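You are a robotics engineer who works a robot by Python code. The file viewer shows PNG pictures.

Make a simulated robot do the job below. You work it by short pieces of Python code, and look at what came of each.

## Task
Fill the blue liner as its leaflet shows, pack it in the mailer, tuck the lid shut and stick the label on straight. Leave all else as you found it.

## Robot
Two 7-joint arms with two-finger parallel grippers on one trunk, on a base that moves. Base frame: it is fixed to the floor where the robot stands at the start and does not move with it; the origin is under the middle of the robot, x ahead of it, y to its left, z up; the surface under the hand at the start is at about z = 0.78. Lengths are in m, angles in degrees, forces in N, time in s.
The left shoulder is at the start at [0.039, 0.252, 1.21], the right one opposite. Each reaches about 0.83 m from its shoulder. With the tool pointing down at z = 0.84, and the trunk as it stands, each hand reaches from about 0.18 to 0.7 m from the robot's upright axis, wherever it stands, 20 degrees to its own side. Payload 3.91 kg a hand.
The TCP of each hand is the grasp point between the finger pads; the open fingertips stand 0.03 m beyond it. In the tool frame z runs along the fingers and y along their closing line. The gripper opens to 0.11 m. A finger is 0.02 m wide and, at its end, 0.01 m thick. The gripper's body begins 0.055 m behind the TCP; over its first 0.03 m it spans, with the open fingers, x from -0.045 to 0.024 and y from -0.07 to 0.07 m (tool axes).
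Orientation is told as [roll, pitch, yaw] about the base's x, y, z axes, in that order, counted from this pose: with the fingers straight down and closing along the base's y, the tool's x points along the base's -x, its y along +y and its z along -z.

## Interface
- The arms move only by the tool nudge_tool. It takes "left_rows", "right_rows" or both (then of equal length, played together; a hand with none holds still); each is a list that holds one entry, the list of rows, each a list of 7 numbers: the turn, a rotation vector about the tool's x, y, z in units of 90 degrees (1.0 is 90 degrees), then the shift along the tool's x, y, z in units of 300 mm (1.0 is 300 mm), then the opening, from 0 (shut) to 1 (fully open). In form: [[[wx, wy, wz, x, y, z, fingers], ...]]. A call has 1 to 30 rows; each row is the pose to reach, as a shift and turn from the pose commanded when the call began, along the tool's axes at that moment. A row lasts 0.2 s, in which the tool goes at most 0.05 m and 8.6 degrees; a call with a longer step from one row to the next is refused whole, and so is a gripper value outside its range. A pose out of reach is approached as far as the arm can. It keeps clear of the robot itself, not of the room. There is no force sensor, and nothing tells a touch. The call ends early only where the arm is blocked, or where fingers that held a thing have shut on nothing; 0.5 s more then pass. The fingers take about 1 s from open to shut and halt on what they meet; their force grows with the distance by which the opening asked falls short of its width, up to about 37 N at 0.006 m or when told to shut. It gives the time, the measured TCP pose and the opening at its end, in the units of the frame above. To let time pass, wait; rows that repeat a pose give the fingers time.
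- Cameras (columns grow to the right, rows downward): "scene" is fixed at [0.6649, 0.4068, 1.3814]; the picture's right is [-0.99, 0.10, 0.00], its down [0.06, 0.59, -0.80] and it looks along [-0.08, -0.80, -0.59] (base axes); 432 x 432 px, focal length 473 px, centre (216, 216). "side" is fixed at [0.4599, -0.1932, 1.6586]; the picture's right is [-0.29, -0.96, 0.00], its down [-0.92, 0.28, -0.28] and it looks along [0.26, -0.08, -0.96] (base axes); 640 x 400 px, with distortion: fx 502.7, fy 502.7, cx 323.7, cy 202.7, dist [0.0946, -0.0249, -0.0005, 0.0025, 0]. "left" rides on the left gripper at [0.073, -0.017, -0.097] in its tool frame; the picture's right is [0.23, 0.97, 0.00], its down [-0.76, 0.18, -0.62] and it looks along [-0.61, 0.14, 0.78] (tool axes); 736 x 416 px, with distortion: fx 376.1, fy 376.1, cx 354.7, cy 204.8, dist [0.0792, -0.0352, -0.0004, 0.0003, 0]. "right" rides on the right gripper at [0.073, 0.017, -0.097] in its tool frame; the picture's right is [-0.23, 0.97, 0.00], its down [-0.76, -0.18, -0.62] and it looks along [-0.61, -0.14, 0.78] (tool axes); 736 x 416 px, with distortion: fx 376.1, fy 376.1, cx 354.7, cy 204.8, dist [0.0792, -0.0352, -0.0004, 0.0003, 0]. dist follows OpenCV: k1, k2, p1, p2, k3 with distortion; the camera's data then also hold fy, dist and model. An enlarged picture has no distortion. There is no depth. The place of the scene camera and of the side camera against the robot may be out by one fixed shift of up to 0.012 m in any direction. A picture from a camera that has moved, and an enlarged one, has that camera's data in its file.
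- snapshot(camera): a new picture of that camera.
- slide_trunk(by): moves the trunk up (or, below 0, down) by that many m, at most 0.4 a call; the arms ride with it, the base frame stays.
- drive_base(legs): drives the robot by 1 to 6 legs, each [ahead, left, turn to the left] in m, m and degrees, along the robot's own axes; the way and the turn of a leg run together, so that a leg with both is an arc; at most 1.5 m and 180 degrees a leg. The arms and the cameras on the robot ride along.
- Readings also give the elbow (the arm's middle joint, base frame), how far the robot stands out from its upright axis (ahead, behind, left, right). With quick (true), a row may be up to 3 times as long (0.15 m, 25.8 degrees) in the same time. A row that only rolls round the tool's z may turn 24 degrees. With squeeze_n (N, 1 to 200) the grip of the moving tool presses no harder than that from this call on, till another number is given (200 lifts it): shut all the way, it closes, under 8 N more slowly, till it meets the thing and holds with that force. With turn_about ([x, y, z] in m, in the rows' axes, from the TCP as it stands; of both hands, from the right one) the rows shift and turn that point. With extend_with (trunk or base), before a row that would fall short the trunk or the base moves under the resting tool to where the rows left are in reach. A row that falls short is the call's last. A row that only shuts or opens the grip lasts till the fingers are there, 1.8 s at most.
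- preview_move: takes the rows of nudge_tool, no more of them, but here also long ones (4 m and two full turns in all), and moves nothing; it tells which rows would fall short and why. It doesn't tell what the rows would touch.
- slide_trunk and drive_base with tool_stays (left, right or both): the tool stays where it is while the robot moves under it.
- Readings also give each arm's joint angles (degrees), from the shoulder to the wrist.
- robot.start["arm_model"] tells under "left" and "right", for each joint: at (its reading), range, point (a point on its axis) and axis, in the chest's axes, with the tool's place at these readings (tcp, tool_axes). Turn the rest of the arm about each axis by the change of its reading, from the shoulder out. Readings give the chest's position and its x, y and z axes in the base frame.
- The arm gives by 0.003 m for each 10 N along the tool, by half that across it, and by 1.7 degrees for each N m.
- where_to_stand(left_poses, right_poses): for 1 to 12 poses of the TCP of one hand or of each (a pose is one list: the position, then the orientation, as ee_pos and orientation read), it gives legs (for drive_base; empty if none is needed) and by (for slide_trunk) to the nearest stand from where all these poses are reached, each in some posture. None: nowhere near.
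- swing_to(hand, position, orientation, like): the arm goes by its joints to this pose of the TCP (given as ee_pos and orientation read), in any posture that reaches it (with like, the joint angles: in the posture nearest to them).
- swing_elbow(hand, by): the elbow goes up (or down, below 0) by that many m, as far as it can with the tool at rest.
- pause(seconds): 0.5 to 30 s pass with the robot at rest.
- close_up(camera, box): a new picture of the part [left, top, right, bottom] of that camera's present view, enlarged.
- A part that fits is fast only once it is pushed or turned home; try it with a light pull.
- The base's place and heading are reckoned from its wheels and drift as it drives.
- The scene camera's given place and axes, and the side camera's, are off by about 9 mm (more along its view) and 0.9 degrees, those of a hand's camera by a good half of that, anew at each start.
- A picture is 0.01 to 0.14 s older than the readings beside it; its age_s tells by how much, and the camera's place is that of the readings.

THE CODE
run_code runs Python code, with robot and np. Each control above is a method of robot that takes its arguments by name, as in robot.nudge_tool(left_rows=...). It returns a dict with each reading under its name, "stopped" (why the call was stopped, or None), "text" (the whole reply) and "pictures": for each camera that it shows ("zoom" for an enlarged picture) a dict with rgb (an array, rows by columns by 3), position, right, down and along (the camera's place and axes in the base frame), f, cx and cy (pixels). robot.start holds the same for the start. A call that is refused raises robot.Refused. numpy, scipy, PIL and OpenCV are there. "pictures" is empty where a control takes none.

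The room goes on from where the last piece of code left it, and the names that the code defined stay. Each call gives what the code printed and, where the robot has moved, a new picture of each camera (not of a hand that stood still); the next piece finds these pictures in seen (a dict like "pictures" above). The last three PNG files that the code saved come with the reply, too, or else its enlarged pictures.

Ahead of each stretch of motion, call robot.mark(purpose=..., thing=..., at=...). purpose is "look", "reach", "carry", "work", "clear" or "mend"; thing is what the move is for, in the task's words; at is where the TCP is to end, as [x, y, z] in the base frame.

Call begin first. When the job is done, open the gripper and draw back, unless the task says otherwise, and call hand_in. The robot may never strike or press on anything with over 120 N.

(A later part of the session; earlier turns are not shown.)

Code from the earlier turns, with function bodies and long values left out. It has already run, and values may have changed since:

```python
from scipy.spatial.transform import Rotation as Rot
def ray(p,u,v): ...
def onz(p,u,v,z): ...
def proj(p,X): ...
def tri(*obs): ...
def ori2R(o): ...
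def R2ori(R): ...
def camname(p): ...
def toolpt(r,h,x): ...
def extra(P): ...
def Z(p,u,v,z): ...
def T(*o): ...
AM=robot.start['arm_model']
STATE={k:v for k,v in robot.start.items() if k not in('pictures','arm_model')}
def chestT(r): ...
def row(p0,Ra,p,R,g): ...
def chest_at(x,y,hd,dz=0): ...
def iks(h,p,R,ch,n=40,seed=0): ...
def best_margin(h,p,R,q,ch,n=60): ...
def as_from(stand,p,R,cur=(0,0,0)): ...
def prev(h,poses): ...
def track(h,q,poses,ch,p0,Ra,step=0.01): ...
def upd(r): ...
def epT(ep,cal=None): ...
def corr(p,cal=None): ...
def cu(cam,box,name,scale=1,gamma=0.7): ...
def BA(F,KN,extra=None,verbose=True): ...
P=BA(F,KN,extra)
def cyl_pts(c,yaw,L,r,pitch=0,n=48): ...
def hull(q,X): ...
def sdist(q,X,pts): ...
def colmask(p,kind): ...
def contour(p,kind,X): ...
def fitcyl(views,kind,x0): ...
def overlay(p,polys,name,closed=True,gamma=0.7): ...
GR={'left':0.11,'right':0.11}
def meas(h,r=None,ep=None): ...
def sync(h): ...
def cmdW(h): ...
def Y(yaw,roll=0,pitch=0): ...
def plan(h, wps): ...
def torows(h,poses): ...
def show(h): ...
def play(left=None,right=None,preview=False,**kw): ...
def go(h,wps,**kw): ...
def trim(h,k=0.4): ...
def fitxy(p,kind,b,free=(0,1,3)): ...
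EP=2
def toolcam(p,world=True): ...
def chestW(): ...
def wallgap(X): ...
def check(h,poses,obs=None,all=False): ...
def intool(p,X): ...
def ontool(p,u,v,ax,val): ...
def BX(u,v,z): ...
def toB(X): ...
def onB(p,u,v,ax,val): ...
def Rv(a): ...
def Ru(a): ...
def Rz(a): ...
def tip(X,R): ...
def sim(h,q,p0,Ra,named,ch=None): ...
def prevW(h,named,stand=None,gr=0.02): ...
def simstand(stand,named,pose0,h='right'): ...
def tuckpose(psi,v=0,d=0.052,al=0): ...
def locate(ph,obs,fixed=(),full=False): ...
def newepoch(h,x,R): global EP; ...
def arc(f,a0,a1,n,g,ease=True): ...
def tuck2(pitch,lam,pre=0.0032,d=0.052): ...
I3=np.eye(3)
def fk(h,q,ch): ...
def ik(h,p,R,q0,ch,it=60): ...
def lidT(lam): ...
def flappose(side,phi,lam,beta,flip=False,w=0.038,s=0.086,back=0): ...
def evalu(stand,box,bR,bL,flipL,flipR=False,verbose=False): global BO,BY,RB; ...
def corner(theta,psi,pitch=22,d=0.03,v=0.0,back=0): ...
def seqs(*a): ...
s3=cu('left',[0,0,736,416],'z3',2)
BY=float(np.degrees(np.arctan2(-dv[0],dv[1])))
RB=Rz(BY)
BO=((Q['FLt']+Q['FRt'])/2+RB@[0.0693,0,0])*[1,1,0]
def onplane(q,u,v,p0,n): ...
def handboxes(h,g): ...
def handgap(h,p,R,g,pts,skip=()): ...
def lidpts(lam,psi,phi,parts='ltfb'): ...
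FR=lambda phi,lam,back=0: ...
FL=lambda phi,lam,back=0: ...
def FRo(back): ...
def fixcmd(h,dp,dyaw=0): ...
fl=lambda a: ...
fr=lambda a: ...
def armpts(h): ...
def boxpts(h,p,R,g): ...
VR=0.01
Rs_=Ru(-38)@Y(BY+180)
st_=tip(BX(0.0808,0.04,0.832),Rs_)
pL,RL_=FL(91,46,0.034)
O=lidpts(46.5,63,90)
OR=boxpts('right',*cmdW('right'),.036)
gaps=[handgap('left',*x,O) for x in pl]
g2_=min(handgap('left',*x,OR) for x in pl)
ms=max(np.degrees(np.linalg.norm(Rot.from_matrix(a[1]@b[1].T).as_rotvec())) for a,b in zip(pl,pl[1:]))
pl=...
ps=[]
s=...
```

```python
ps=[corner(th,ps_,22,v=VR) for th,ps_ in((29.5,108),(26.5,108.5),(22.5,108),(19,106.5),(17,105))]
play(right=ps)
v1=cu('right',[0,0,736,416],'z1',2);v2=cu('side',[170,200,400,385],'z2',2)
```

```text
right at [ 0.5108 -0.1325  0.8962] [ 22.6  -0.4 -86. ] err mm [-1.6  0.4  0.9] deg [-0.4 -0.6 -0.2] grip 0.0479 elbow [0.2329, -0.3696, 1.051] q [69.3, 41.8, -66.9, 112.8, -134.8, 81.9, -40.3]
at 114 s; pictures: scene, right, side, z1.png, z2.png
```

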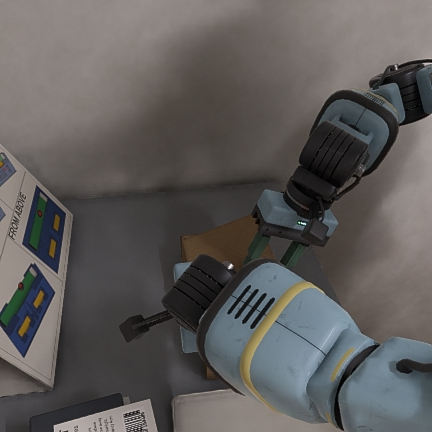

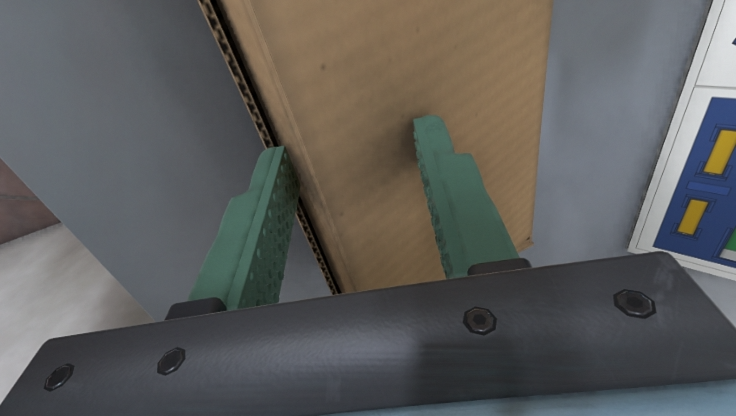

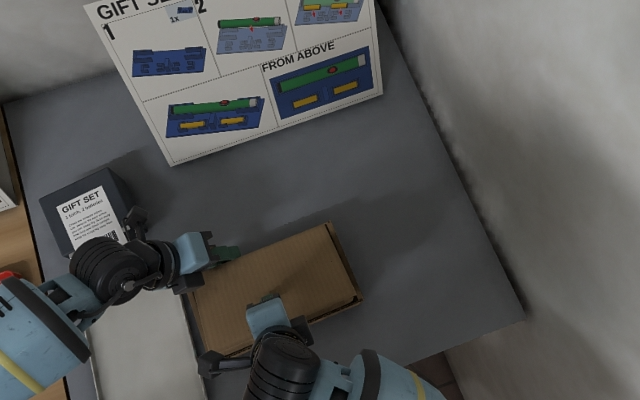

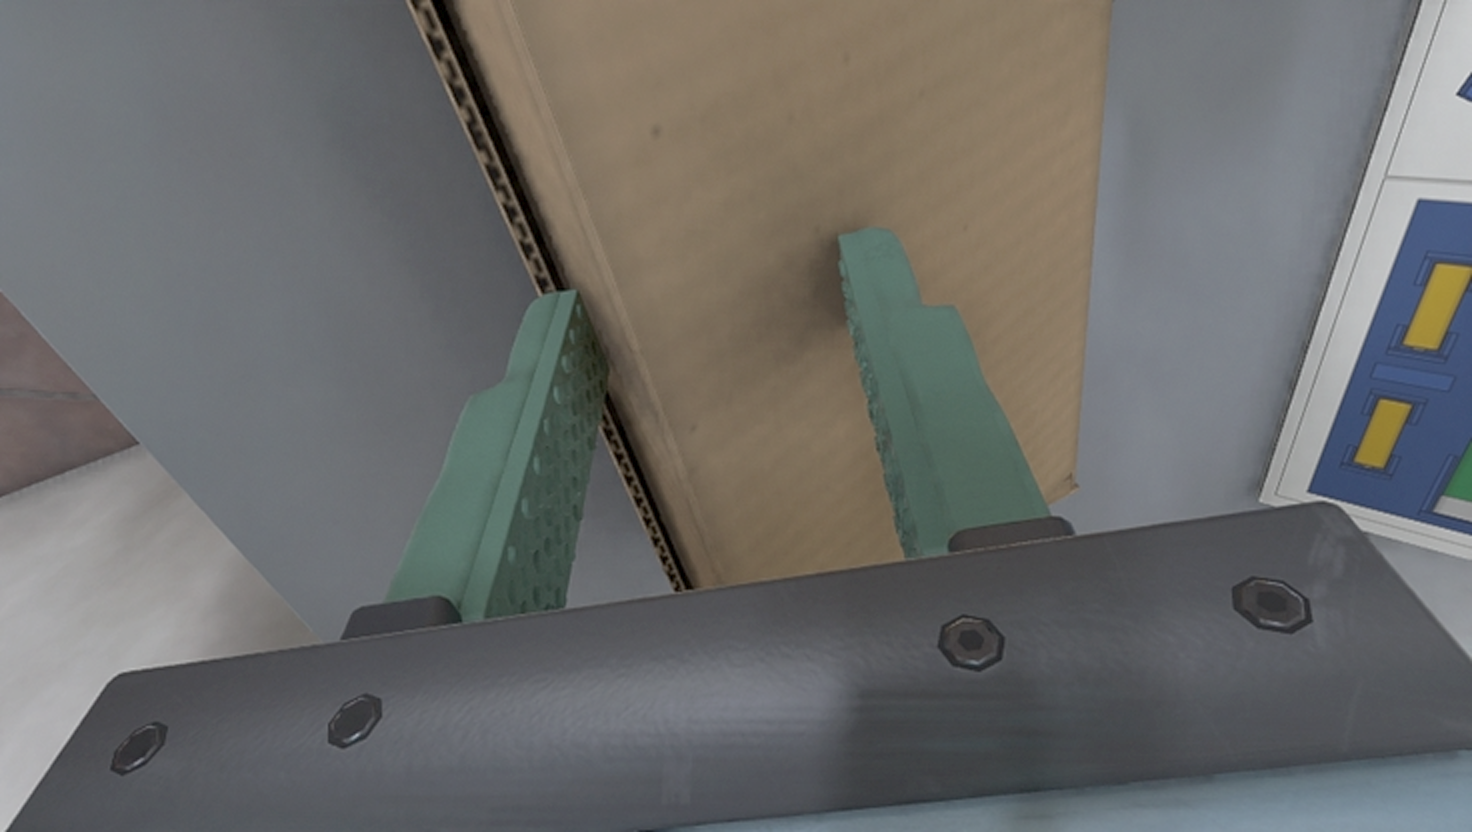

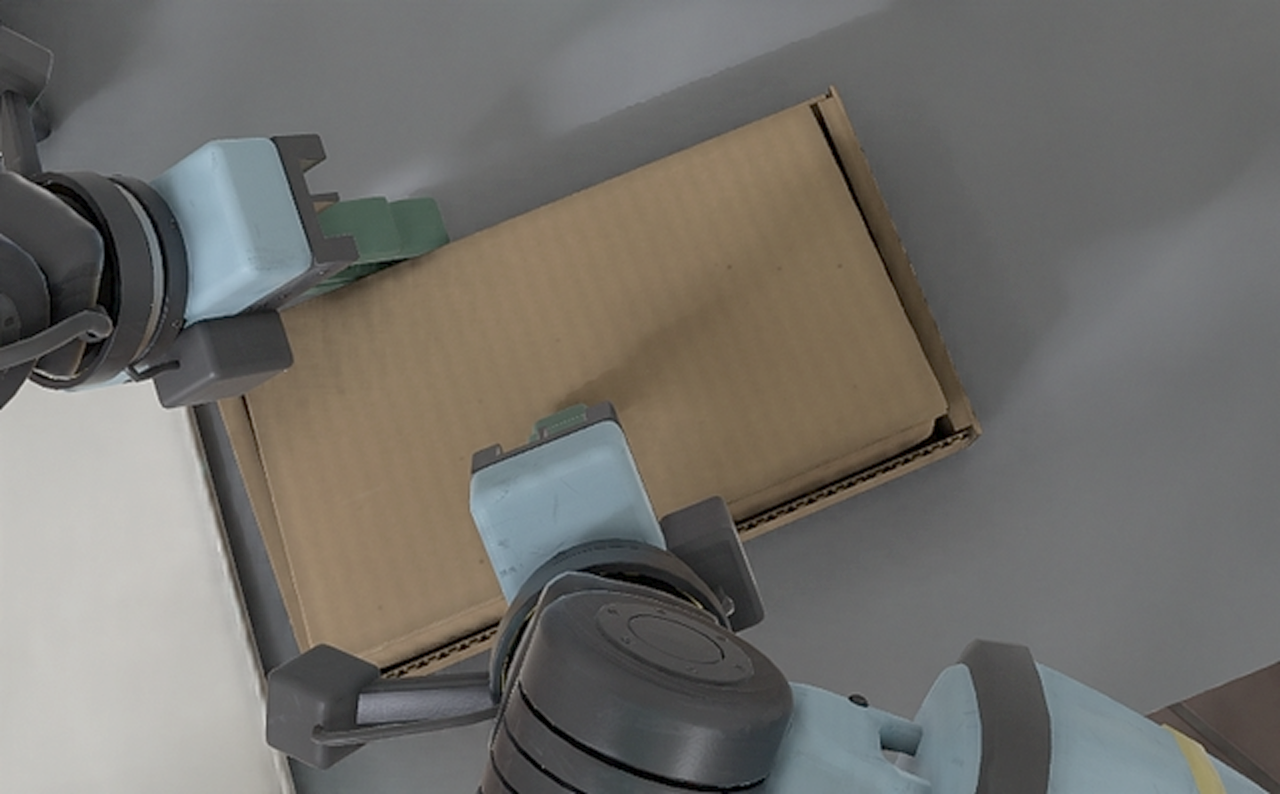

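```python
c,R=cmdW('right');g0=GR['right'];A_=toB(c+R@[0,g0/2,.03]);rA=np.hypot(A_[0]-.069,A_[2]-.849);print(A_,rA)
def press(theta,pitch,g=None):
    g=g or g0;th=np.radians(theta);X=BX(.069-rA*np.cos(th)+.0015*np.sin(th),VR,.849+rA*np.sin(th)+.0015*np.cos(th));R=Rv(pitch)@Y(BY-90)
    return X-R@[0,g/2,.03],R,g
ps=[press(*a) for a in((16.5,19),(15,13),(12.5,6),(9,0),(5,-4),(1.5,-6),(-0.8,-6),(-1.6,-6))]
print([toB(p+R@[0,-g/2-.005,.03])[[0,2]].round(4).tolist() for p,R,g in ps])
OL=boxpts('left',*cmdW('left'),.013);print(min(handgap('right',*x,OL) for x in ps))
robot.mark(purpose='work',thing='lid',at=list(map(float,ps[-1][0])))
play(right=ps)
v1=cu('right',[0,0,736,416],'z1',2);v2=cu('side',[170,200,400,385],'z2',2);v3=cu('left',[0,0,736,416],'z3',1.5)
```

```text
[-0.0162  0.01    0.8766] 0.08958053702000524
[[-0.0676, 0.8583], [-0.0698, 0.8615], [-0.0719, 0.8642], [-0.0733, 0.8645], [-0.074, 0.8621], [-0.0743, 0.8585], [-0.0743, 0.8549], [-0.0743, 0.8536]]
(0.033, 'cam')
right at [ 0.5214 -0.1323  0.8806] [ -5.4  -0.2 -86.1] err mm [0.7 0.  0.2] deg [-0.2 -0.6 -0.3] grip 0.05 elbow [0.2884, -0.3199, 1.0638] q [76.8, 30.0, -68.0, 88.5, -113.6, 98.4, -51.1]
at 116 s; pictures: scene, right, side, z1.png, z2.png, z3.png
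```

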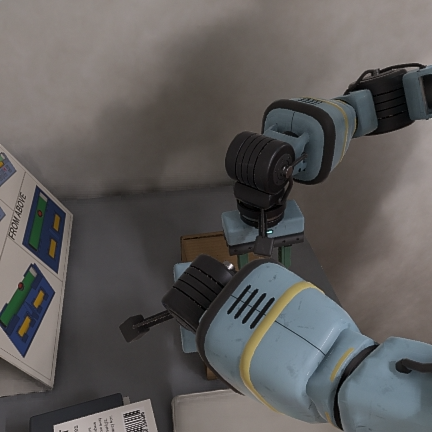

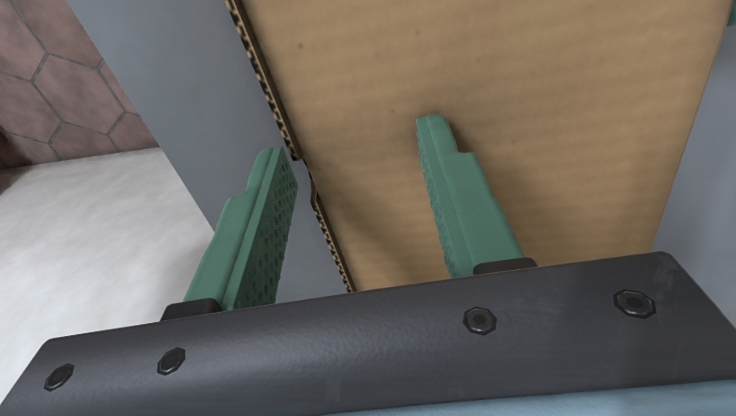

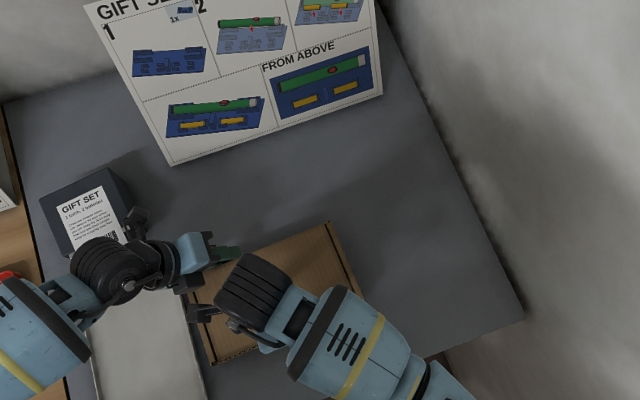

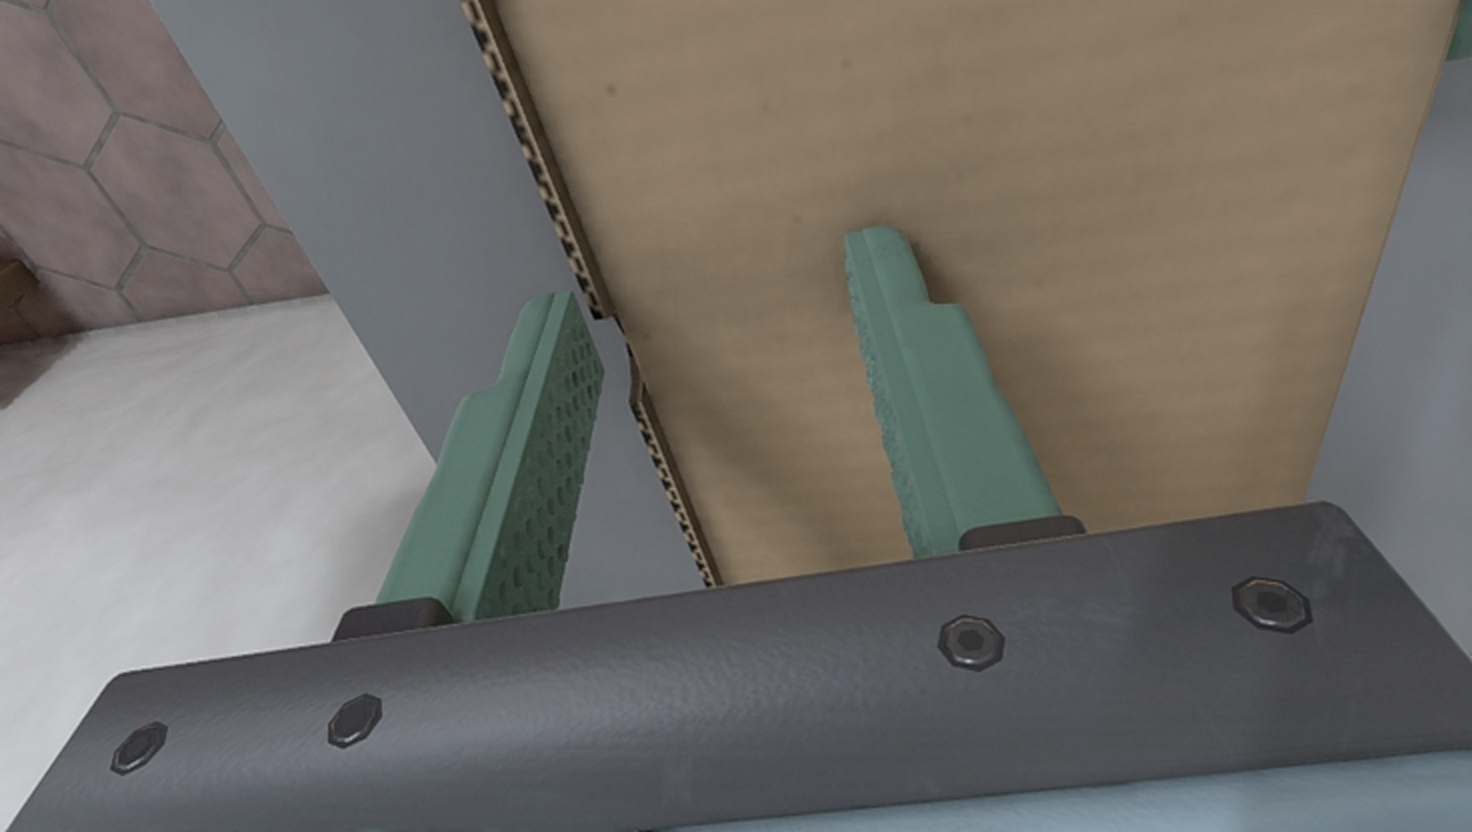

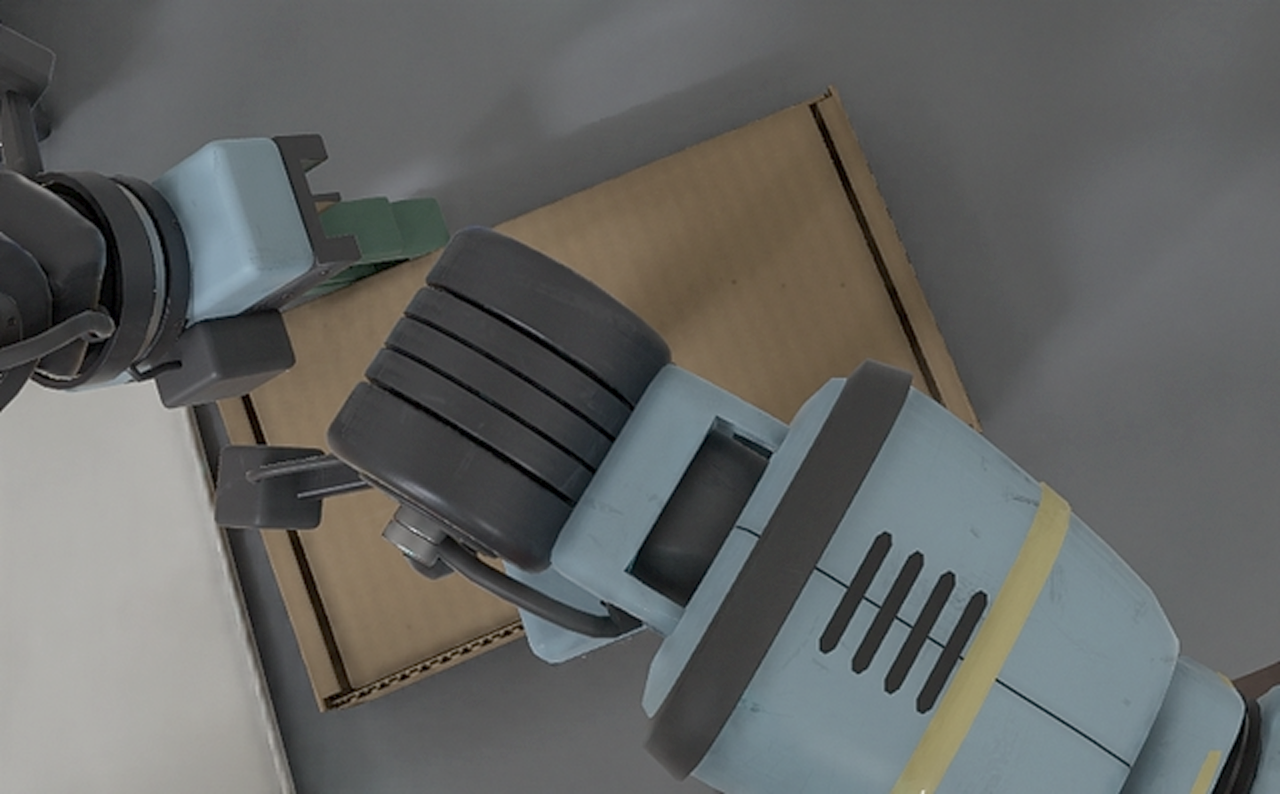

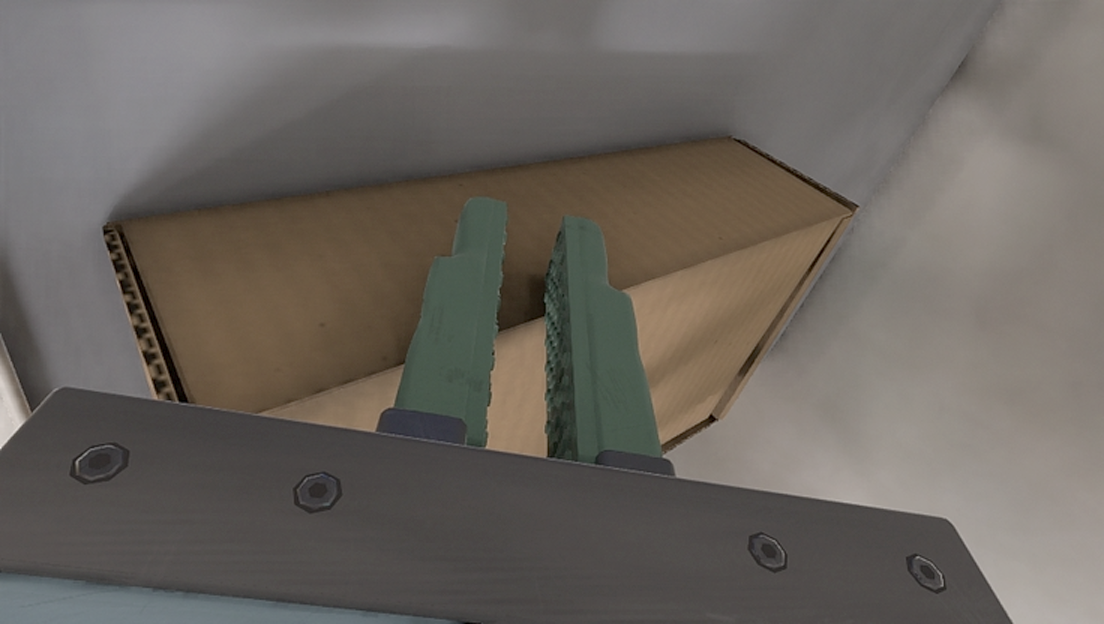

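```python
LN=(P['labNR']+P['labNL'])/2;LF=(P['labFR']+P['labFL'])/2;LYAW=np.degrees(np.arctan2(*(LF-LN)[[1,0]]));print(LN,LF,LYAW,np.linalg.norm(LF-LN),np.linalg.norm(P['labNR']-P['labNL']))
s3['ep']=EP
print('red',[Z(s3,u,v,.805).round(3) for u,v in[(1030,287),(1280,292),(1175,505)]],[Z(s3,u,v,.78).round(3) for u,v in[(1020,265),(1255,265)]])
LN[2]=0.8533;RL0=Rz(LYAW)
def grid(o,R,a,b,zs,n=12): return np.array([np.array(o)*[1,1,0]+R@[x,y,0]+[0,0,z] for x in np.linspace(*a,n) for y in np.linspace(*b,n) for z in zs])
ODISP=np.r_[grid(LN,RL0,(.034,.143),(-.056,.056),(.79,.82,.852)),grid(LN,RL0,(.025,.034),(-.05,.05),(.851,))]
OLAB=grid(LN,RL0,(0,.114),(-.038,.038),(.8533,),20)
OBOX=grid(BO,RB,(-.069,.069),(-.125,.125),(.80,.825,.85),25)
OTAB=np.r_[grid([0,0,0],I3,(.42,.675),(.01,.175),(.792,),20),grid([0,0,0],I3,(.565,.72),(.25,.40),(.812,),15),grid([0,0,0],I3,(.37,.8),(-.5,.5),(.78,),40)]
def grasp_in_label(mis,yy=0.015,dep=0.013):
    R=Rz(mis)@Rot.from_euler('y',-90,degrees=True).as_matrix()@Y(90);return np.array([dep,yy,0])-R[:,2]*0.03,R
def bylabel(o,R,G,back=0): Rt=R@G[1];return o+R@G[0]-Rt[:,2]*back,Rt
def placed(tilt,h=0,u_far=0.058,v=0):
    R=Rv(-tilt)@RB;return BX(u_far,v,0.8505+h)-R[:,0]*0.114,R
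def armgap(pts,obs): return min(np.linalg.norm(obs-(pts[5]+(pts[3]-pts[5])*s/.309),axis=1).min()-r for s,r in[(0,.055),(.07,.068),(.12,.058),(.16,.045),(.25,.05),(.309,.075)])
for mis in(-25,-35):
    G=grasp_in_label(mis);print(mis)
    sq=[('up',tip(BX(0.09,0.07,0.885),Rs_)),('pre',bylabel(LN,RL0,G,0.04)),('in',bylabel(LN,RL0,G)),('lift',bylabel(LN+[-.03,-.005,.04],RL0,G)),('over',bylabel(*placed(10,0.03),G)),('put',bylabel(*placed(10),G)),('out',bylabel(*placed(10),G,0.035))]
    sim('left',STATE['left_joint angles'],*cmdW('left'),sq)
    out=track('left',STATE['left_joint angles'],[x for n,x in sq],chestW(),*cmdW('left'))
    print([(n,handgap('left',*x,.02 if n in('pre','in','out') else 0,np.r_[ODISP,OBOX,OTAB]),round(armgap(o[2],np.r_[OBOX,OTAB]),3)) for (n,x),o in zip(sq,out)])
    print(prevW('left',sq))
```

```text
[0.6913 0.097  0.8536] [0.8034 0.1196 0.8529] 11.43429215085876 0.11439190449648792 0.07506292158592963
red [array([0.586, 0.249, 0.805]), array([0.583, 0.365, 0.805]), array([0.723, 0.375, 0.805])] [array([0.588, 0.252, 0.78 ]), array([0.582, 0.366, 0.78 ])]
-25
      up 0.0 [ 96   7 -99  57 -72  42  53] elb [0.47 0.32 1.14] wr [0.64 0.07 1.06] wall 0.547
     pre 0.115 [ 106   -5 -144   91 -161   92   55] elb [0.46 0.26 1.18] wr [0.44 0.08 0.93] wall 0.569
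      in 0.114 [ 106   -5 -144   82 -161   84   52] elb [0.46 0.26 1.17] wr [0.48 0.08 0.93] wall 0.56
    lift 0.097 [ 111   -5 -144   94 -161   91   55] elb [0.46 0.26 1.21] wr [0.44 0.08 0.96] wall 0.568
    over 0.054 [ 107  -20 -132   90 -161   87   47] elb [0.42 0.18 1.19] wr [ 0.33 -0.03  0.98] wall 0.459
     put 0.067 [ 105  -20 -133   88 -161   85   47] elb [0.42 0.18 1.17] wr [ 0.34 -0.03  0.96] wall 0.461
     out 0.066 [ 105  -20 -133   94 -161   91   48] elb [0.42 0.18 1.17] wr [ 0.31 -0.02  0.97] wall 0.474
[('up', (0.031, 'tip'), np.float64(0.169)), ('pre', (0.005, 'body'), np.float64(0.081)), ('in', (0.005, 'body'), np.float64(0.067)), ('lift', (0.045, 'body'), np.float64(0.098)), ('over', (0.037, 'fing'), np.float64(0.148)), ('put', (0.007, 'fing'), np.float64(0.132)), ('out', (0.005, 'tip'), np.float64(0.144))]
left hand would fall short: row 2, 3, 4, 5, 6, 7 (row 2: joint 3, 5 at its end (1 is at the shoulder); short by 0.04 m and 31.0 degrees; no clear posture reaches the last pose from here; it does with the base -0.071 m ahead and -0.071 to the left; it does with the tool turned by [-3.0, 0.0, -15.0] degrees about the base axes
-35
      up 0.0 [ 96   7 -99  57 -72  42  53] elb [0.47 0.32 1.14] wr [0.64 0.07 1.06] wall 0.547
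     pre 0.155 [ 111   -3 -144   95 -161   86   53] elb [0.47 0.27 1.2 ] wr [0.44 0.09 0.95] wall 0.578
      in 0.152 [ 110   -4 -144   86 -161   77   50] elb [0.47 0.27 1.19] wr [0.48 0.08 0.95] wall 0.565
    lift 0.135 [ 116   -4 -144   98 -161   86   53] elb [0.46 0.27 1.23] wr [0.44 0.09 0.98] wall 0.573
    over 0.093 [ 118  -20 -144   97 -161   75   61] elb [0.42 0.18 1.24] wr [0.37 0.02 0.98] wall 0.512
     put 0.099 [ 114  -20 -144   94 -161   75   59] elb [0.43 0.18 1.22] wr [0.37 0.02 0.96] wall 0.507
     out 0.099 [ 114  -20 -144  100 -161   81   61] elb [0.43 0.18 1.22] wr [0.34 0.03 0.96] wall 0.526
[('up', (0.031, 'tip'), np.float64(0.169)), ('pre', (0.005, 'body'), np.float64(0.103)), ('in', (0.005, 'body'), np.float64(0.087)), ('lift', (0.045, 'body'), np.float64(0.118)), ('over', (0.036, 'fing'), np.float64(0.124)), ('put', (0.007, 'fing'), np.float64(0.111)), ('out', (0.003, 'tip'), np.float64(0.131))]
left hand would fall short: row 2, 3, 4, 5, 6, 7 (row 2: joint 3, 5 at its end (1 is at the shoulder); short by 0.062 m and 49.0 degrees
at 116 s; pictures: scene, side
```

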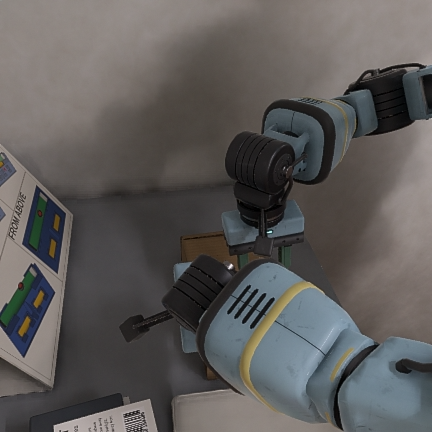

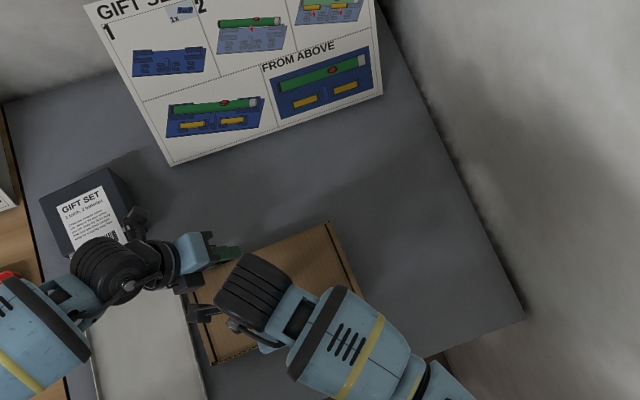

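```python
import inspect
a=cu('side',[0,0,640,400],'a');b=cu('scene',[0,0,432,432],'b');c=cu('left',[0,0,736,416],'c')
print(AM['left']['range'])
print({k:v for k,v in STATE.items()})
```

```text
[[-66.0, 170.0], [-23.0, 147.0], [-147.0, 147.0], [2.0, 144.0], [-164.0, 164.0], [-115.0, 115.0], [-172.0, 172.0]]
{'stopped': None, 'text': 't: 0.0\nleft_ee_pos: [0.4295, 0.0517, 1.0239]\nleft_orientation: [0.0, 0.1, 0.1]\nleft_grip_width: 0.11\nleft_joint angles: [124.4, 20.2, -108.4, 104.8, -77.9, 74.3, -99.4]\nleft_elbow: [0.3501, 0.3388, 1.2904]\nright_ee_pos: [0.38, -0.2948, 1.0247]\nright_orientation: [0.0, 0.0, 0.0]\nright_grip_width: 0.1101\nright_joint angles: [-16.5, 138.3, 19.5, 126.2, -67.7, 49.7, -128.9]\nright_elbow: [0.2092, -0.4675, 1.4062]\ntrunk travel left (down, up): [-0.466, 0.049]\nrobot x, y, heading: [0.002, -0.0034, 0.1]\nstands out: [0.474, 0.28, 0.406, 0.545]\nchest position: [0.0201, 0.0007, 1.2169]\nchest axes: [[0.9512, 0.0, -0.3085], [0.0, 1.0, 0.0], [0.3085, 0.0, 0.9512]]', 't': 116.1, 'left_ee_pos': [0.6362, -0.0784, 0.8574], 'left_orientation': [37.7, 0.2, -176.4], 'left_grip_width': 0.013, 'left_joint angles': [90.4, -1.2, -98.2, 44.4, -71.3, 40.7, 46.9], 'left_elbow': [0.4503, 0.2686, 1.1041], 'right_ee_pos': [0.5188, -0.1365, 0.8806], 'right_orientation': [-5.4, -0.2, -86.5], 'right_grip_width': 0.05, 'right_joint angles': [76.8, 30.0, -68.0, 88.5, -113.6, 98.4, -51.1], 'right_elbow': [0.2884, -0.3199, 1.0638], 'trunk travel left (down, up)': [-0.466, 0.049], 'robot x, y, heading': [0.0637, 0.1215, -10.4], 'stands out': [0.678, 0.28, 0.308, 0.472], 'chest position': [0.0824, 0.1184, 1.2161], 'chest axes': [[0.9353, -0.1718, -0.3092], [0.1806, 0.9836, -0.0001], [0.3041, -0.0558, 0.951]], "right joints allow a turn about the tool's z of": [230.0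, -120.0], "left joints allow a turn about the tool's z of": [220.0, -130.0]}
at 116 s; pictures: a.png, b.png, c.png
```

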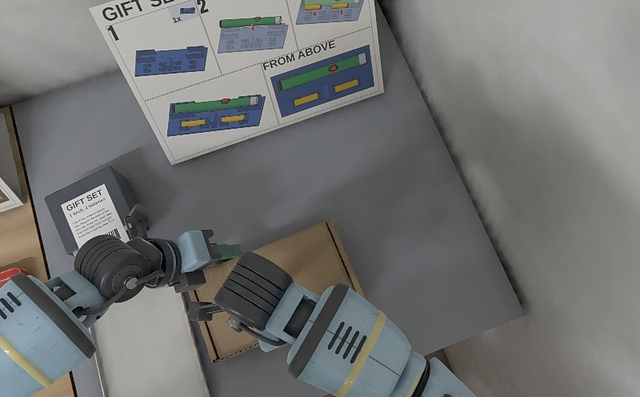

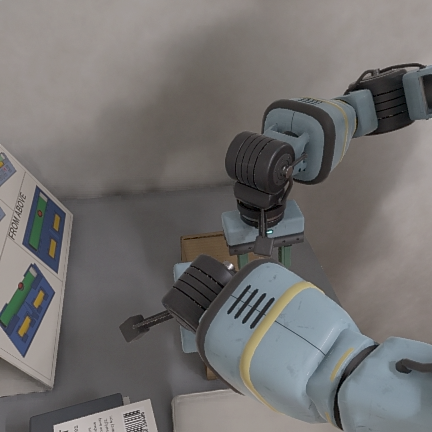

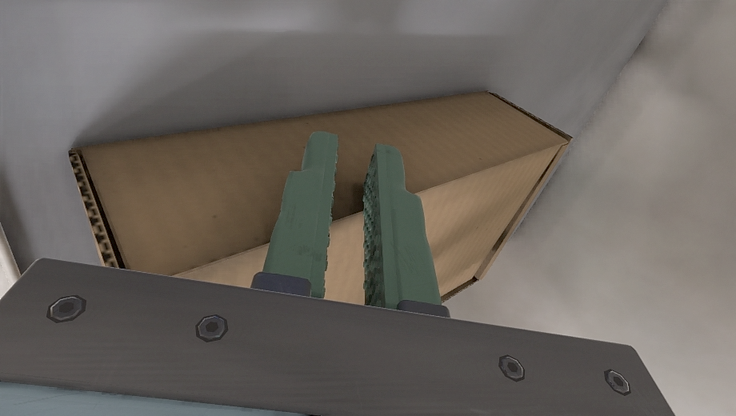

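```python
print(RL0,LN)
def gil(mis,roll,yy=0.0,dep=0.013,pit=0):
    R=Rz(mis)@Rot.from_euler('y',-90+pit,degrees=True).as_matrix()@Y(roll);return np.array([dep,yy,0])-R[:,2]*0.03,R
def seqP(G):
    return [('pre',bylabel(LN,RL0,G,0.04)),('pick',bylabel(LN,RL0,G)),('pull',bylabel(LN-RL0[:,0]*0.10+[0,0,0.01],RL0,G)),
      ('over',bylabel(*placed(5,0.05),G)),('place',bylabel(*placed(10),G)),('out',bylabel(*placed(10),G,0.04))]
ch=chestW()
for h,miss in(('left',(0,-20,-35)),('right',(0,15))):
  rg=np.array(AM[h]['range'])
  for roll in(90,-90):
    for mis in miss:
        G=gil(mis,roll);S=seqP(G);res=[]
        for m,q,el in iks(h,*S[0][1],ch,30):
            out=track(h,q,[x for n,x in S[1:]],ch,*S[0][1],step=0.02)
            mg=min(min((o[0]-rg[:,0]).min(),(rg[:,1]-o[0]).min()) for o in out);e=max(o[1] for o in out)
            res.append((round(min(m,mg)),round(e,3),q.round().astype(int).tolist(),out[-2][0].round().astype(int).tolist(),out[-2][2][3].round(2).tolist()))
        res.sort(key=lambda a:-a[0]);print(h,roll,mis)
        for r_ in res[:4]: print('   ',r_)
```

```text
[[ 0.9802 -0.1982  0.    ]
 [ 0.1982  0.9802  0.    ]
 [ 0.      0.      1.    ]] [0.6913 0.097  0.8533]
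left 90 0
    (3, np.float64(0.083), [50, 3, -68, 68, 119, 80, 10], [59, -20, -93, 56, 142, 98, 8], [0.29, 0.2, 0.96])
    (3, np.float64(0.082), [43, -1, -56, 68, 108, 72, 7], [59, -20, -92, 56, 142, 98, 8], [0.29, 0.2, 0.96])
    (3, np.float64(0.082), [40, -4, -49, 68, 102, 68, 5], [59, -20, -92, 56, 142, 98, 8], [0.29, 0.2, 0.96])
    (3, np.float64(0.082), [34, -9, -38, 68, 91, 60, 4], [59, -20, -92, 56, 142, 98, 8], [0.29, 0.2, 0.96])
left 90 -20
    (7, np.float64(0.0), [46, 18, -67, 83, 117, 60, 11], [44, -16, -73, 67, 120, 67, 0], [0.27, 0.22, 0.93])
    (6, np.float64(0.0), [44, 17, -64, 83, 116, 58, 10], [42, -17, -71, 67, 118, 66, -1], [0.26, 0.22, 0.93])
    (6, np.float64(0.0), [43, 16, -62, 83, 115, 57, 9], [41, -17, -70, 67, 117, 65, -2], [0.25, 0.22, 0.93])
    (3, np.float64(0.0), [21, -10, -18, 83, 80, 20, 2], [34, -20, -60, 67, 107, 57, -5], [0.22, 0.21, 0.92])
left 90 -35
    (19, np.float64(0.0), [56, 29, -82, 87, 119, 51, 25], [53, -4, -85, 78, 132, 60, 5], [0.33, 0.28, 0.94])
    (17, np.float64(0.0), [47, 27, -68, 87, 114, 43, 19], [45, -6, -75, 78, 126, 53, -2], [0.29, 0.28, 0.92])
    (16, np.float64(0.0), [44, 26, -63, 87, 112, 40, 17], [42, -7, -71, 78, 123, 50, -4], [0.28, 0.27, 0.92])
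    (3, np.float64(0.0), [21, -3, -14, 87, -41, -1, 128], [22, -20, -43, 78, -74, -26, 159], [0.16, 0.23, 0.91])
left -90 0
    (3, np.float64(0.082), [43, -1, -55, 68, -73, -72, 7], [59, -20, -92, 56, -38, -98, 8], [0.29, 0.2, 0.96])
    (3, np.float64(0.082), [41, -2, -52, 68, -75, -70, 6], [59, -20, -92, 56, -38, -98, 8], [0.29, 0.2, 0.96])
    (3, np.float64(0.082), [33, -11, -35, 68, -93, -58, 5], [59, -20, -92, 56, -38, -98, 8], [0.29, 0.2, 0.96])
    (3, np.float64(0.082), [32, -13, -31, 68, -96, -55, 5], [59, -20, -92, 56, -38, -98, 8], [0.29, 0.2, 0.96])
left -90 -20
    (7, np.float64(0.0), [48, 18, -70, 83, -61, -62, 12], [46, -16, -76, 67, -57, -69, 1], [0.27, 0.22, 0.94])
    (5, np.float64(0.0), [39, 14, -56, 83, -69, -53, 7], [38, -18, -65, 67, -68, -61, -4], [0.24, 0.22, 0.92])
    (3, np.float64(0.0), [28, 4, -37, 83, -81, -37, 1], [34, -20, -60, 67, -73, -57, -5], [0.22, 0.21, 0.92])
    (3, np.float64(0.0), [66, 20, -97, 83, 134, 76, -156], [64, -15, -100, 67, 147, 82, -166], [0.34, 0.21, 0.99])
left -90 -35
    (15, np.float64(0.0), [41, 24, -58, 87, -70, -37, 15], [40, -8, -68, 78, -59, -48, -6], [0.26, 0.27, 0.91])
    (14, np.float64(0.0), [85, 23, -126, 87, -41, -74, 45], [78, -9, -116, 78, -25, -76, 28], [0.4, 0.24, 1.04])
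    (10, np.float64(0.0), [30, 16, -40, 87, -77, -24, 7], [29, -13, -54, 78, -67, -37, -15], [0.21, 0.25, 0.9])
    (3, np.float64(0.0), [70, 29, -103, 87, 127, 63, -147], [65, -5, -99, 78, 143, 68, -165], [0.37, 0.27, 0.98])
right 90 0
    (20, np.float64(0.0), [44, 2, -59, 70, -78, -32, 13], [25, 44, -49, 116, -47, -38, -5], [0.07, -0.35, 0.96])
    (17, np.float64(0.0), [39, -2, -48, 70, -86, -24, 11], [17, 37, -37, 116, -43, -31, -16], [0.04, -0.32, 0.93])
    (12, np.float64(0.0), [66, 7, -96, 70, 125, 54, -153], [64, 52, -98, 116, 132, 60, -159], [0.17, -0.4, 1.05])
    (7, np.float64(0.0), [28, -16, -23, 70, 44, 7, -144], [3, -10, 4, 116, 41, -29, -139], [0.01, -0.07, 0.89])
right 90 15
    (26, np.float64(0.0), [73, 13, -103, 70, 114, 42, -134], [73, 57, -107, 112, 118, 44, -140], [0.17, -0.42, 1.09])
    (26, np.float64(0.0), [47, 9, -58, 70, -98, -15, 38], [25, 49, -45, 112, -51, -17, 6], [0.07, -0.38, 0.98])
    (23, np.float64(0.0), [40, 4, -44, 70, 47, 6, -119], [8, 25, -14, 112, 52, -17, -117], [0.01, -0.26, 0.91])
    (20, np.float64(0.0), [38, 1, -40, 70, 14, 4, -90], [12, 34, -22, 112, 24, -10, -83], [0.02, -0.31, 0.93])
right -90 0
    (22, np.float64(0.0), [58, 7, -82, 70, 117, 47, 22], [49, 52, -80, 116, 131, 53, 13], [0.14, -0.39, 1.02])
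    (22, np.float64(0.0), [48, 4, -66, 70, 107, 36, 15], [31, 47, -57, 116, 131, 43, 1], [0.09, -0.37, 0.97])
    (10, np.float64(0.0), [63, 8, -91, 70, -57, -52, -155], [59, 52, -92, 116, -49, -58, -162], [0.16, -0.4, 1.04])
    (7, np.float64(0.0), [29, -15, -25, 70, -127, -8, -151], [3, -15, 7, 116, -136, 33, -147], [0.02, -0.04, 0.89])
right -90 15
    (26, np.float64(0.0), [65, 14, -89, 70, 106, 34, 41], [58, 58, -88, 112, 117, 36, 33], [0.14, -0.42, 1.06])
    (25, np.float64(0.0), [71, 14, -100, 70, -68, -40, -135], [70, 57, -103, 112, -62, -42, -142], [0.17, -0.42, 1.08])
    (25, np.float64(0.0), [42, 5, -47, 70, -119, -8, -130], [7, 18, -7, 112, -121, 24, -131], [0.01, -0.22, 0.89])
    (23, np.float64(0.0), [40, 4, -44, 70, -131, -6, -121], [8, 24, -12, 112, -127, 18, -120], [0.01, -0.26, 0.9])
at 116 s; pictures: none, as the robot has not moved
```

```python
G=gil(0,-90,yy=0.0,dep=0.014,pit=3)
print(G)
pR,RR=cmdW('right');pL,RLc=cmdW('left')
rA=(pR+np.array([0.003,0.008,0.05]),Rv(5)@Y(BY-90))
rB=(np.array([0.535,-0.03,0.955]),Rz(3)@Rv(50)@Y(BY-90))
rC=(np.array([0.575,0.06,0.91]),Rz(7)@Rv(78)@Y(BY-90))
S=[('A',rA),('B',rB),('C',rC)]+seqP(G)
q=sim('right',STATE['right_joint angles'],pR,RR,S)
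print(prevW('right',S))
for n,(p,R) in S: print(n,p.round(3),[ (k,handgap('right',p,R,0.025,o)) for k,o in(('disp',ODISP),('box',OBOX),('tab',OTAB))])
RP=Ru(-35)@Y(BY+90)
lA=(pL+np.array([0.012,0.01,0.06]),RLc)
lB=tip(BX(0.04,0.07,1.0),RP)
lC=tip(BX(0.035,0.0,0.85),RP)
lD=tip(BX(-0.035,0.0,0.85),RP)
SL=[('A',lA),('B',lB),('C',lC),('D',lD)]
sim('left',STATE['left_joint angles'],pL,RLc,SL)
print(prevW('left',SL[:1]))
```

```text
(array([-0.016 ,  0.    ,  0.0016]), array([[-0.    ,  0.0523,  0.9986],
       [ 1.    ,  0.    ,  0.    ],
       [-0.    ,  0.9986, -0.0523]]))
       A 0.0 [  78   34  -66  100 -117   97  -46] elb [ 0.29 -0.34  1.08] wr [ 0.51 -0.13  1.12] wall 0.134
       B 0.0 [  87   35  -92  121 -161   73  -11] elb [ 0.3  -0.34  1.1 ] wr [ 0.39 -0.05  1.08] wall 0.129
       C 0.068 [ 120  -15 -144  102 -161   78   55] elb [ 0.39 -0.09  1.25] wr [0.39 0.08 0.99] wall 0.379
     pre 0.109 [ 108  -19 -144   77 -161   72   48] elb [ 0.38 -0.06  1.19] wr [0.45 0.13 0.95] wall 0.405
    pick 0.108 [ 104  -20 -144   64 -161   62   44] elb [ 0.38 -0.06  1.16] wr [0.5  0.13 0.94] wall 0.409
    pull 0.106 [ 112  -19 -144   93 -161   85   54] elb [ 0.38 -0.06  1.21] wr [0.39 0.12 0.95] wall 0.404
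    over 0.146 [ 122    6 -144  127 -161   98   55] elb [ 0.38 -0.21  1.27] wr [ 0.32 -0.02  1.03] wall 0.259
   place 0.146 [ 118    8 -144  122 -161   91   51] elb [ 0.38 -0.22  1.24] wr [ 0.34 -0.03  1.  ] wall 0.247
     out 0.147 [ 118    7 -144  130 -161  100   54] elb [ 0.38 -0.21  1.24] wr [ 0.3  -0.02  1.01] wall 0.253
right hand would fall short: row 3, 4, 5, 6, 7, 8, 9 (row 3: joint 5 at its end (1 is at the shoulder); short by 0.096 m and 25.0 degrees
A [ 0.524 -0.124  0.93 ] [('disp', (0.248, 'tip')), ('box', (0.049, 'tip')), ('tab', (0.119, 'tip'))]
B [ 0.535 -0.03   0.955] [('disp', (0.198, 'tip')), ('box', (0.068, 'tip')), ('tab', (0.13, 'tip'))]
C [0.575 0.06  0.91 ] [('disp', (0.125, 'tip')), ('box', (0.044, 'body')), ('tab', (0.075, 'body'))]
pre [0.636 0.086 0.857] [('disp', (0.052, 'tip')), ('box', (0.028, 'wrist')), ('tab', (0.012, 'body'))]
pick [0.676 0.094 0.855] [('disp', (0.015, 'tip')), ('box', (0.028, 'wrist')), ('tab', (0.01, 'body'))]
pull [0.578 0.074 0.865] [('disp', (0.112, 'tip')), ('box', (0.028, 'dark')), ('tab', (0.02, 'body'))]
over [ 0.492 -0.144  0.913] [('disp', (0.281, 'tip')), ('box', (0.036, 'fing')), ('tab', (0.086, 'body'))]
place [ 0.494 -0.144  0.875] [('disp', (0.274, 'tip')), ('box', (-0.003, 'tip')), ('tab', (0.052, 'body'))]
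out [ 0.455 -0.147  0.884] [('disp', (0.306, 'tip')), ('box', (0.016, 'tip')), ('tab', (0.061, 'body'))]
       A 0.0 [ 96   2 -97  50 -71  44  51] elb [0.46 0.29 1.14] wr [0.64 0.05 1.07] wall 0.526
       B 0.0 [108  12 -95  77 -81  51 -14] elb [0.48 0.35 1.21] wr [0.59 0.06 1.18] wall 0.537
       C 0.0 [ 92  -6 -97  49 -83  43 -28] elb [0.44 0.25 1.11] wr [ 0.59 -0.01  1.03] wall 0.467
       D 0.0 [  95   -2 -105   69  -94   37   -4] elb [0.46 0.27 1.13] wr [ 0.52 -0.02  1.03] wall 0.466
every row is in reach
at 116 s; pictures: scene, side
```

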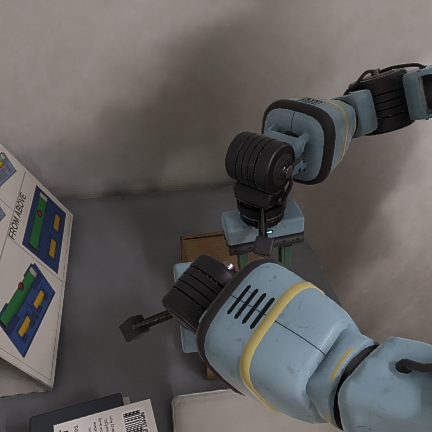

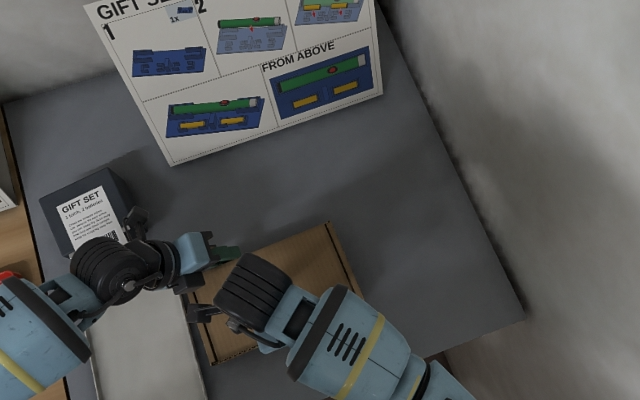

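```python
G=gil(5,-90,yy=0.008,dep=0.014,pit=3)
ch=chestW();q0=np.array(STATE['right_joint angles'])
qA=track('right',q0,[rA],ch,pR,RR)[0][0]
up=bylabel(LN+[0,0,0.05],RL0,G,0.075)
for qg in ([50,12,-70,85,-65,-40,-158],[60,14,-85,85,-58,-48,-152],[70,14,-100,85,-52,-56,-145]):
    q1,e,_=ik('right',*up,qg,ch)
    print('target',q1.round(),e)
    via=[]
    for s in np.linspace(0,1,7)[1:]:
        p,R,pts,_=fk('right',qA+(q1-qA)*s,ch);via.append(('%.2f'%s,(p,R)));print(s.round(2),p.round(3),R[:,2].round(2),R[:,0].round(2))
    S=[('A',rA)]+via+seqP(G)
    sim('right',q0,pR,RR,S);print(prevW('right',S))
```

```text
target [  67.   17.  -90.   91.  -45.  -52. -169.] 1.8951904483875084e-06
0.17 [ 0.523 -0.017  0.913] [ 0.11  0.44 -0.89] [-0.46  0.82  0.34]
0.33 [0.523 0.071 0.926] [ 0.15  0.76 -0.63] [-0.7   0.53  0.48]
0.5 [0.536 0.124 0.952] [ 0.29  0.91 -0.31] [-0.81  0.4   0.42]
0.67 [0.563 0.138 0.967] [ 0.52  0.85 -0.06] [-0.8   0.51  0.31]
0.83 [0.592 0.12  0.953] [0.78 0.63 0.03] [-0.62  0.76  0.19]
1.0 [0.603 0.078 0.909] [ 0.96  0.28 -0.05] [-0.28  0.96 -0.  ]
       A 0.0 [  78   34  -66  100 -117   97  -46] elb [ 0.29 -0.34  1.08] wr [ 0.51 -0.13  1.12] wall 0.134
    0.17 0.0 [  71   29  -62   99 -109   78  -68] elb [ 0.28 -0.31  1.04] wr [ 0.5  -0.1   1.08] wall 0.161
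    0.33 0.0 [  63   23  -57   97 -102   60  -89] elb [ 0.27 -0.28  1.  ] wr [ 0.49 -0.07  1.05] wall 0.192
    0.50 0.0 [  54   18  -53   96  -98   42 -107] elb [ 0.25 -0.25  0.96] wr [ 0.48 -0.05  1.01] wall 0.228
    0.67 0.0 [  47   13  -50   94 -102   24 -117] elb [ 0.23 -0.21  0.93] wr [ 0.46 -0.02  0.98] wall 0.261
    0.83 0.0 [  35    3  -39   93 -134   15 -110] elb [ 0.18 -0.15  0.9 ] wr [0.44 0.   0.95] wall 0.328
    1.00 0.0 [  20  -18  -19   91 -161   15 -125] elb [ 0.12 -0.03  0.9 ] wr [0.42 0.02 0.92] wall 0.454
     pre 0.0 [  29  -15  -22   73 -156    2 -124] elb [ 0.16 -0.05  0.9 ] wr [0.45 0.03 0.87] wall 0.427
    pick 0.0 [  37  -17  -23   61 -154   -2 -122] elb [ 0.2  -0.05  0.92] wr [0.49 0.05 0.86] wall 0.425
    pull 0.0 [  17  -14  -23   89 -158    7 -125] elb [ 0.09 -0.05  0.89] wr [0.39 0.03 0.87] wall 0.435
    over 0.0 [   4    5   -4  121 -148   28 -116] elb [ 0.   -0.15  0.88] wr [ 0.31 -0.17  0.94] wall 0.322
   place 0.0 [   4    5   -5  117 -149   28 -117] elb [ 0.   -0.15  0.88] wr [ 0.31 -0.17  0.92] wall 0.322
     out 0.0 [  -2    7   -3  123 -148   28 -116] elb [-0.03 -0.15  0.89] wr [ 0.27 -0.17  0.93] wall 0.318
right hand would fall short: row 4, 5, 6, 7, 8, 9, 10, 11 (row 4: the arm would meet the other arm; short by 0.02 m and 8.0 degrees
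target [  67.   17.  -90.   91.  -45.  -51. -169.] 2.2816438913832756e-06
0.17 [ 0.523 -0.017  0.913] [ 0.11  0.44 -0.89] [-0.46  0.82  0.34]
0.33 [0.523 0.071 0.926] [ 0.15  0.76 -0.63] [-0.7   0.53  0.48]
0.5 [0.536 0.124 0.952] [ 0.29  0.91 -0.31] [-0.81  0.4   0.42]
0.67 [0.563 0.138 0.967] [ 0.52  0.85 -0.06] [-0.8   0.51  0.31]
0.83 [0.592 0.12  0.953] [0.78 0.63 0.03] [-0.62  0.76  0.19]
1.0 [0.603 0.078 0.909] [ 0.96  0.28 -0.05] [-0.28  0.96  0.  ]
       A 0.0 [  78   34  -66  100 -117   97  -46] elb [ 0.29 -0.34  1.08] wr [ 0.51 -0.13  1.12] wall 0.134
    0.17 0.0 [  71   29  -62   99 -109   78  -68] elb [ 0.28 -0.31  1.04] wr [ 0.5  -0.1   1.08] wall 0.161
    0.33 0.0 [  63   23  -57   97 -102   60  -89] elb [ 0.27 -0.28  1.  ] wr [ 0.49 -0.07  1.05] wall 0.192
    0.50 0.0 [  54   18  -53   96  -98   42 -107] elb [ 0.25 -0.25  0.96] wr [ 0.48 -0.05  1.01] wall 0.228
    0.67 0.0 [  47   13  -50   94 -102   24 -117] elb [ 0.23 -0.21  0.93] wr [ 0.46 -0.02  0.98] wall 0.261
    0.83 0.0 [  35    3  -39   93 -134   15 -110] elb [ 0.18 -0.15  0.9 ] wr [0.44 0.   0.95] wall 0.328
    1.00 0.0 [  20  -18  -19   91 -161   15 -125] elb [ 0.12 -0.03  0.9 ] wr [0.42 0.02 0.92] wall 0.454
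     pre 0.0 [  29  -15  -22   73 -156    2 -124] elb [ 0.16 -0.05  0.9 ] wr [0.45 0.03 0.87] wall 0.427
    pick 0.0 [  37  -17  -23   61 -154   -2 -122] elb [ 0.2  -0.05  0.92] wr [0.49 0.05 0.86] wall 0.425
    pull 0.0 [  17  -14  -23   89 -158    7 -125] elb [ 0.09 -0.05  0.89] wr [0.39 0.03 0.87] wall 0.435
    over 0.0 [   4    5   -4  121 -148   28 -116] elb [ 0.   -0.15  0.88] wr [ 0.31 -0.17  0.94] wall 0.322
   place 0.0 [   4    5   -5  117 -149   28 -117] elb [ 0.   -0.15  0.88] wr [ 0.31 -0.17  0.92] wall 0.322
     out 0.0 [  -2    7   -3  123 -148   28 -116] elb [-0.03 -0.15  0.89] wr [ 0.27 -0.17  0.93] wall 0.318
right hand would fall short: row 4, 5, 6, 7, 8, 9, 10, 11 (row 4: the arm would meet the other arm; short by 0.02 m and 8.0 degrees
target [  75.   17. -101.   91.  -42.  -57. -161.] 6.48709346410215e-05
0.17 [ 0.523 -0.013  0.913] [ 0.11  0.44 -0.89] [-0.46  0.82  0.34]
0.33 [0.521 0.077 0.927] [ 0.15  0.76 -0.64] [-0.68  0.54  0.49]
0.5 [0.533 0.131 0.951] [ 0.28  0.9  -0.33] [-0.79  0.41  0.46]
0.67 [0.56  0.146 0.963] [ 0.51  0.85 -0.09] [-0.79  0.51  0.35]
0.83 [0.59  0.126 0.948] [ 0.77  0.63 -0.  ] [-0.62  0.76  0.22]
1.0 [0.603 0.078 0.909] [ 0.96  0.28 -0.05] [-0.28  0.96  0.  ]
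       A 0.0 [  78   34  -66  100 -117   97  -46] elb [ 0.29 -0.34  1.08] wr [ 0.51 -0.13  1.12] wall 0.134
    0.17 0.0 [  71   28  -62   99 -109   78  -67] elb [ 0.28 -0.31  1.04] wr [ 0.5  -0.1   1.08] wall 0.163
    0.33 0.0 [  63   23  -58   97 -103   60  -87] elb [ 0.27 -0.28  1.  ] wr [ 0.49 -0.07  1.05] wall 0.196
    0.50 0.0 [  55   17  -54   96 -100   43 -103] elb [ 0.25 -0.24  0.96] wr [ 0.48 -0.04  1.01] wall 0.231
    0.67 0.0 [  48   12  -51   94 -106   25 -111] elb [ 0.23 -0.21  0.93] wr [ 0.46 -0.02  0.98] wall 0.263
    0.83 0.0 [  36    2  -40   93 -138   17 -105] elb [ 0.18 -0.15  0.9 ] wr [0.44 0.01 0.95] wall 0.329
    1.00 0.0 [  20  -18  -19   91 -161   15 -125] elb [ 0.12 -0.03  0.9 ] wr [0.42 0.02 0.92] wall 0.454
     pre 0.0 [  29  -15  -22   73 -156    2 -124] elb [ 0.16 -0.05  0.9 ] wr [0.45 0.03 0.87] wall 0.427
    pick 0.0 [  37  -17  -23   61 -155   -2 -122] elb [ 0.2  -0.05  0.92] wr [0.49 0.05 0.86] wall 0.425
    pull 0.0 [  17  -14  -23   89 -158    7 -125] elb [ 0.09 -0.05  0.89] wr [0.39 0.03 0.87] wall 0.435
    over 0.0 [   4    5   -4  121 -148   28 -116] elb [ 0.   -0.15  0.88] wr [ 0.31 -0.17  0.94] wall 0.322
   place 0.0 [   4    5   -5  117 -149   28 -116] elb [ 0.   -0.15  0.88] wr [ 0.31 -0.17  0.92] wall 0.322
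     out 0.0 [  -2    7   -3  123 -148   28 -116] elb [-0.03 -0.15  0.89] wr [ 0.27 -0.17  0.93] wall 0.318
right hand would fall short: row 4, 5, 6, 7, 8, 9, 10, 11 (row 4: the arm would meet the other arm; short by 0.029 m and 11.0 degrees
at 116 s; pictures: scene, side
```

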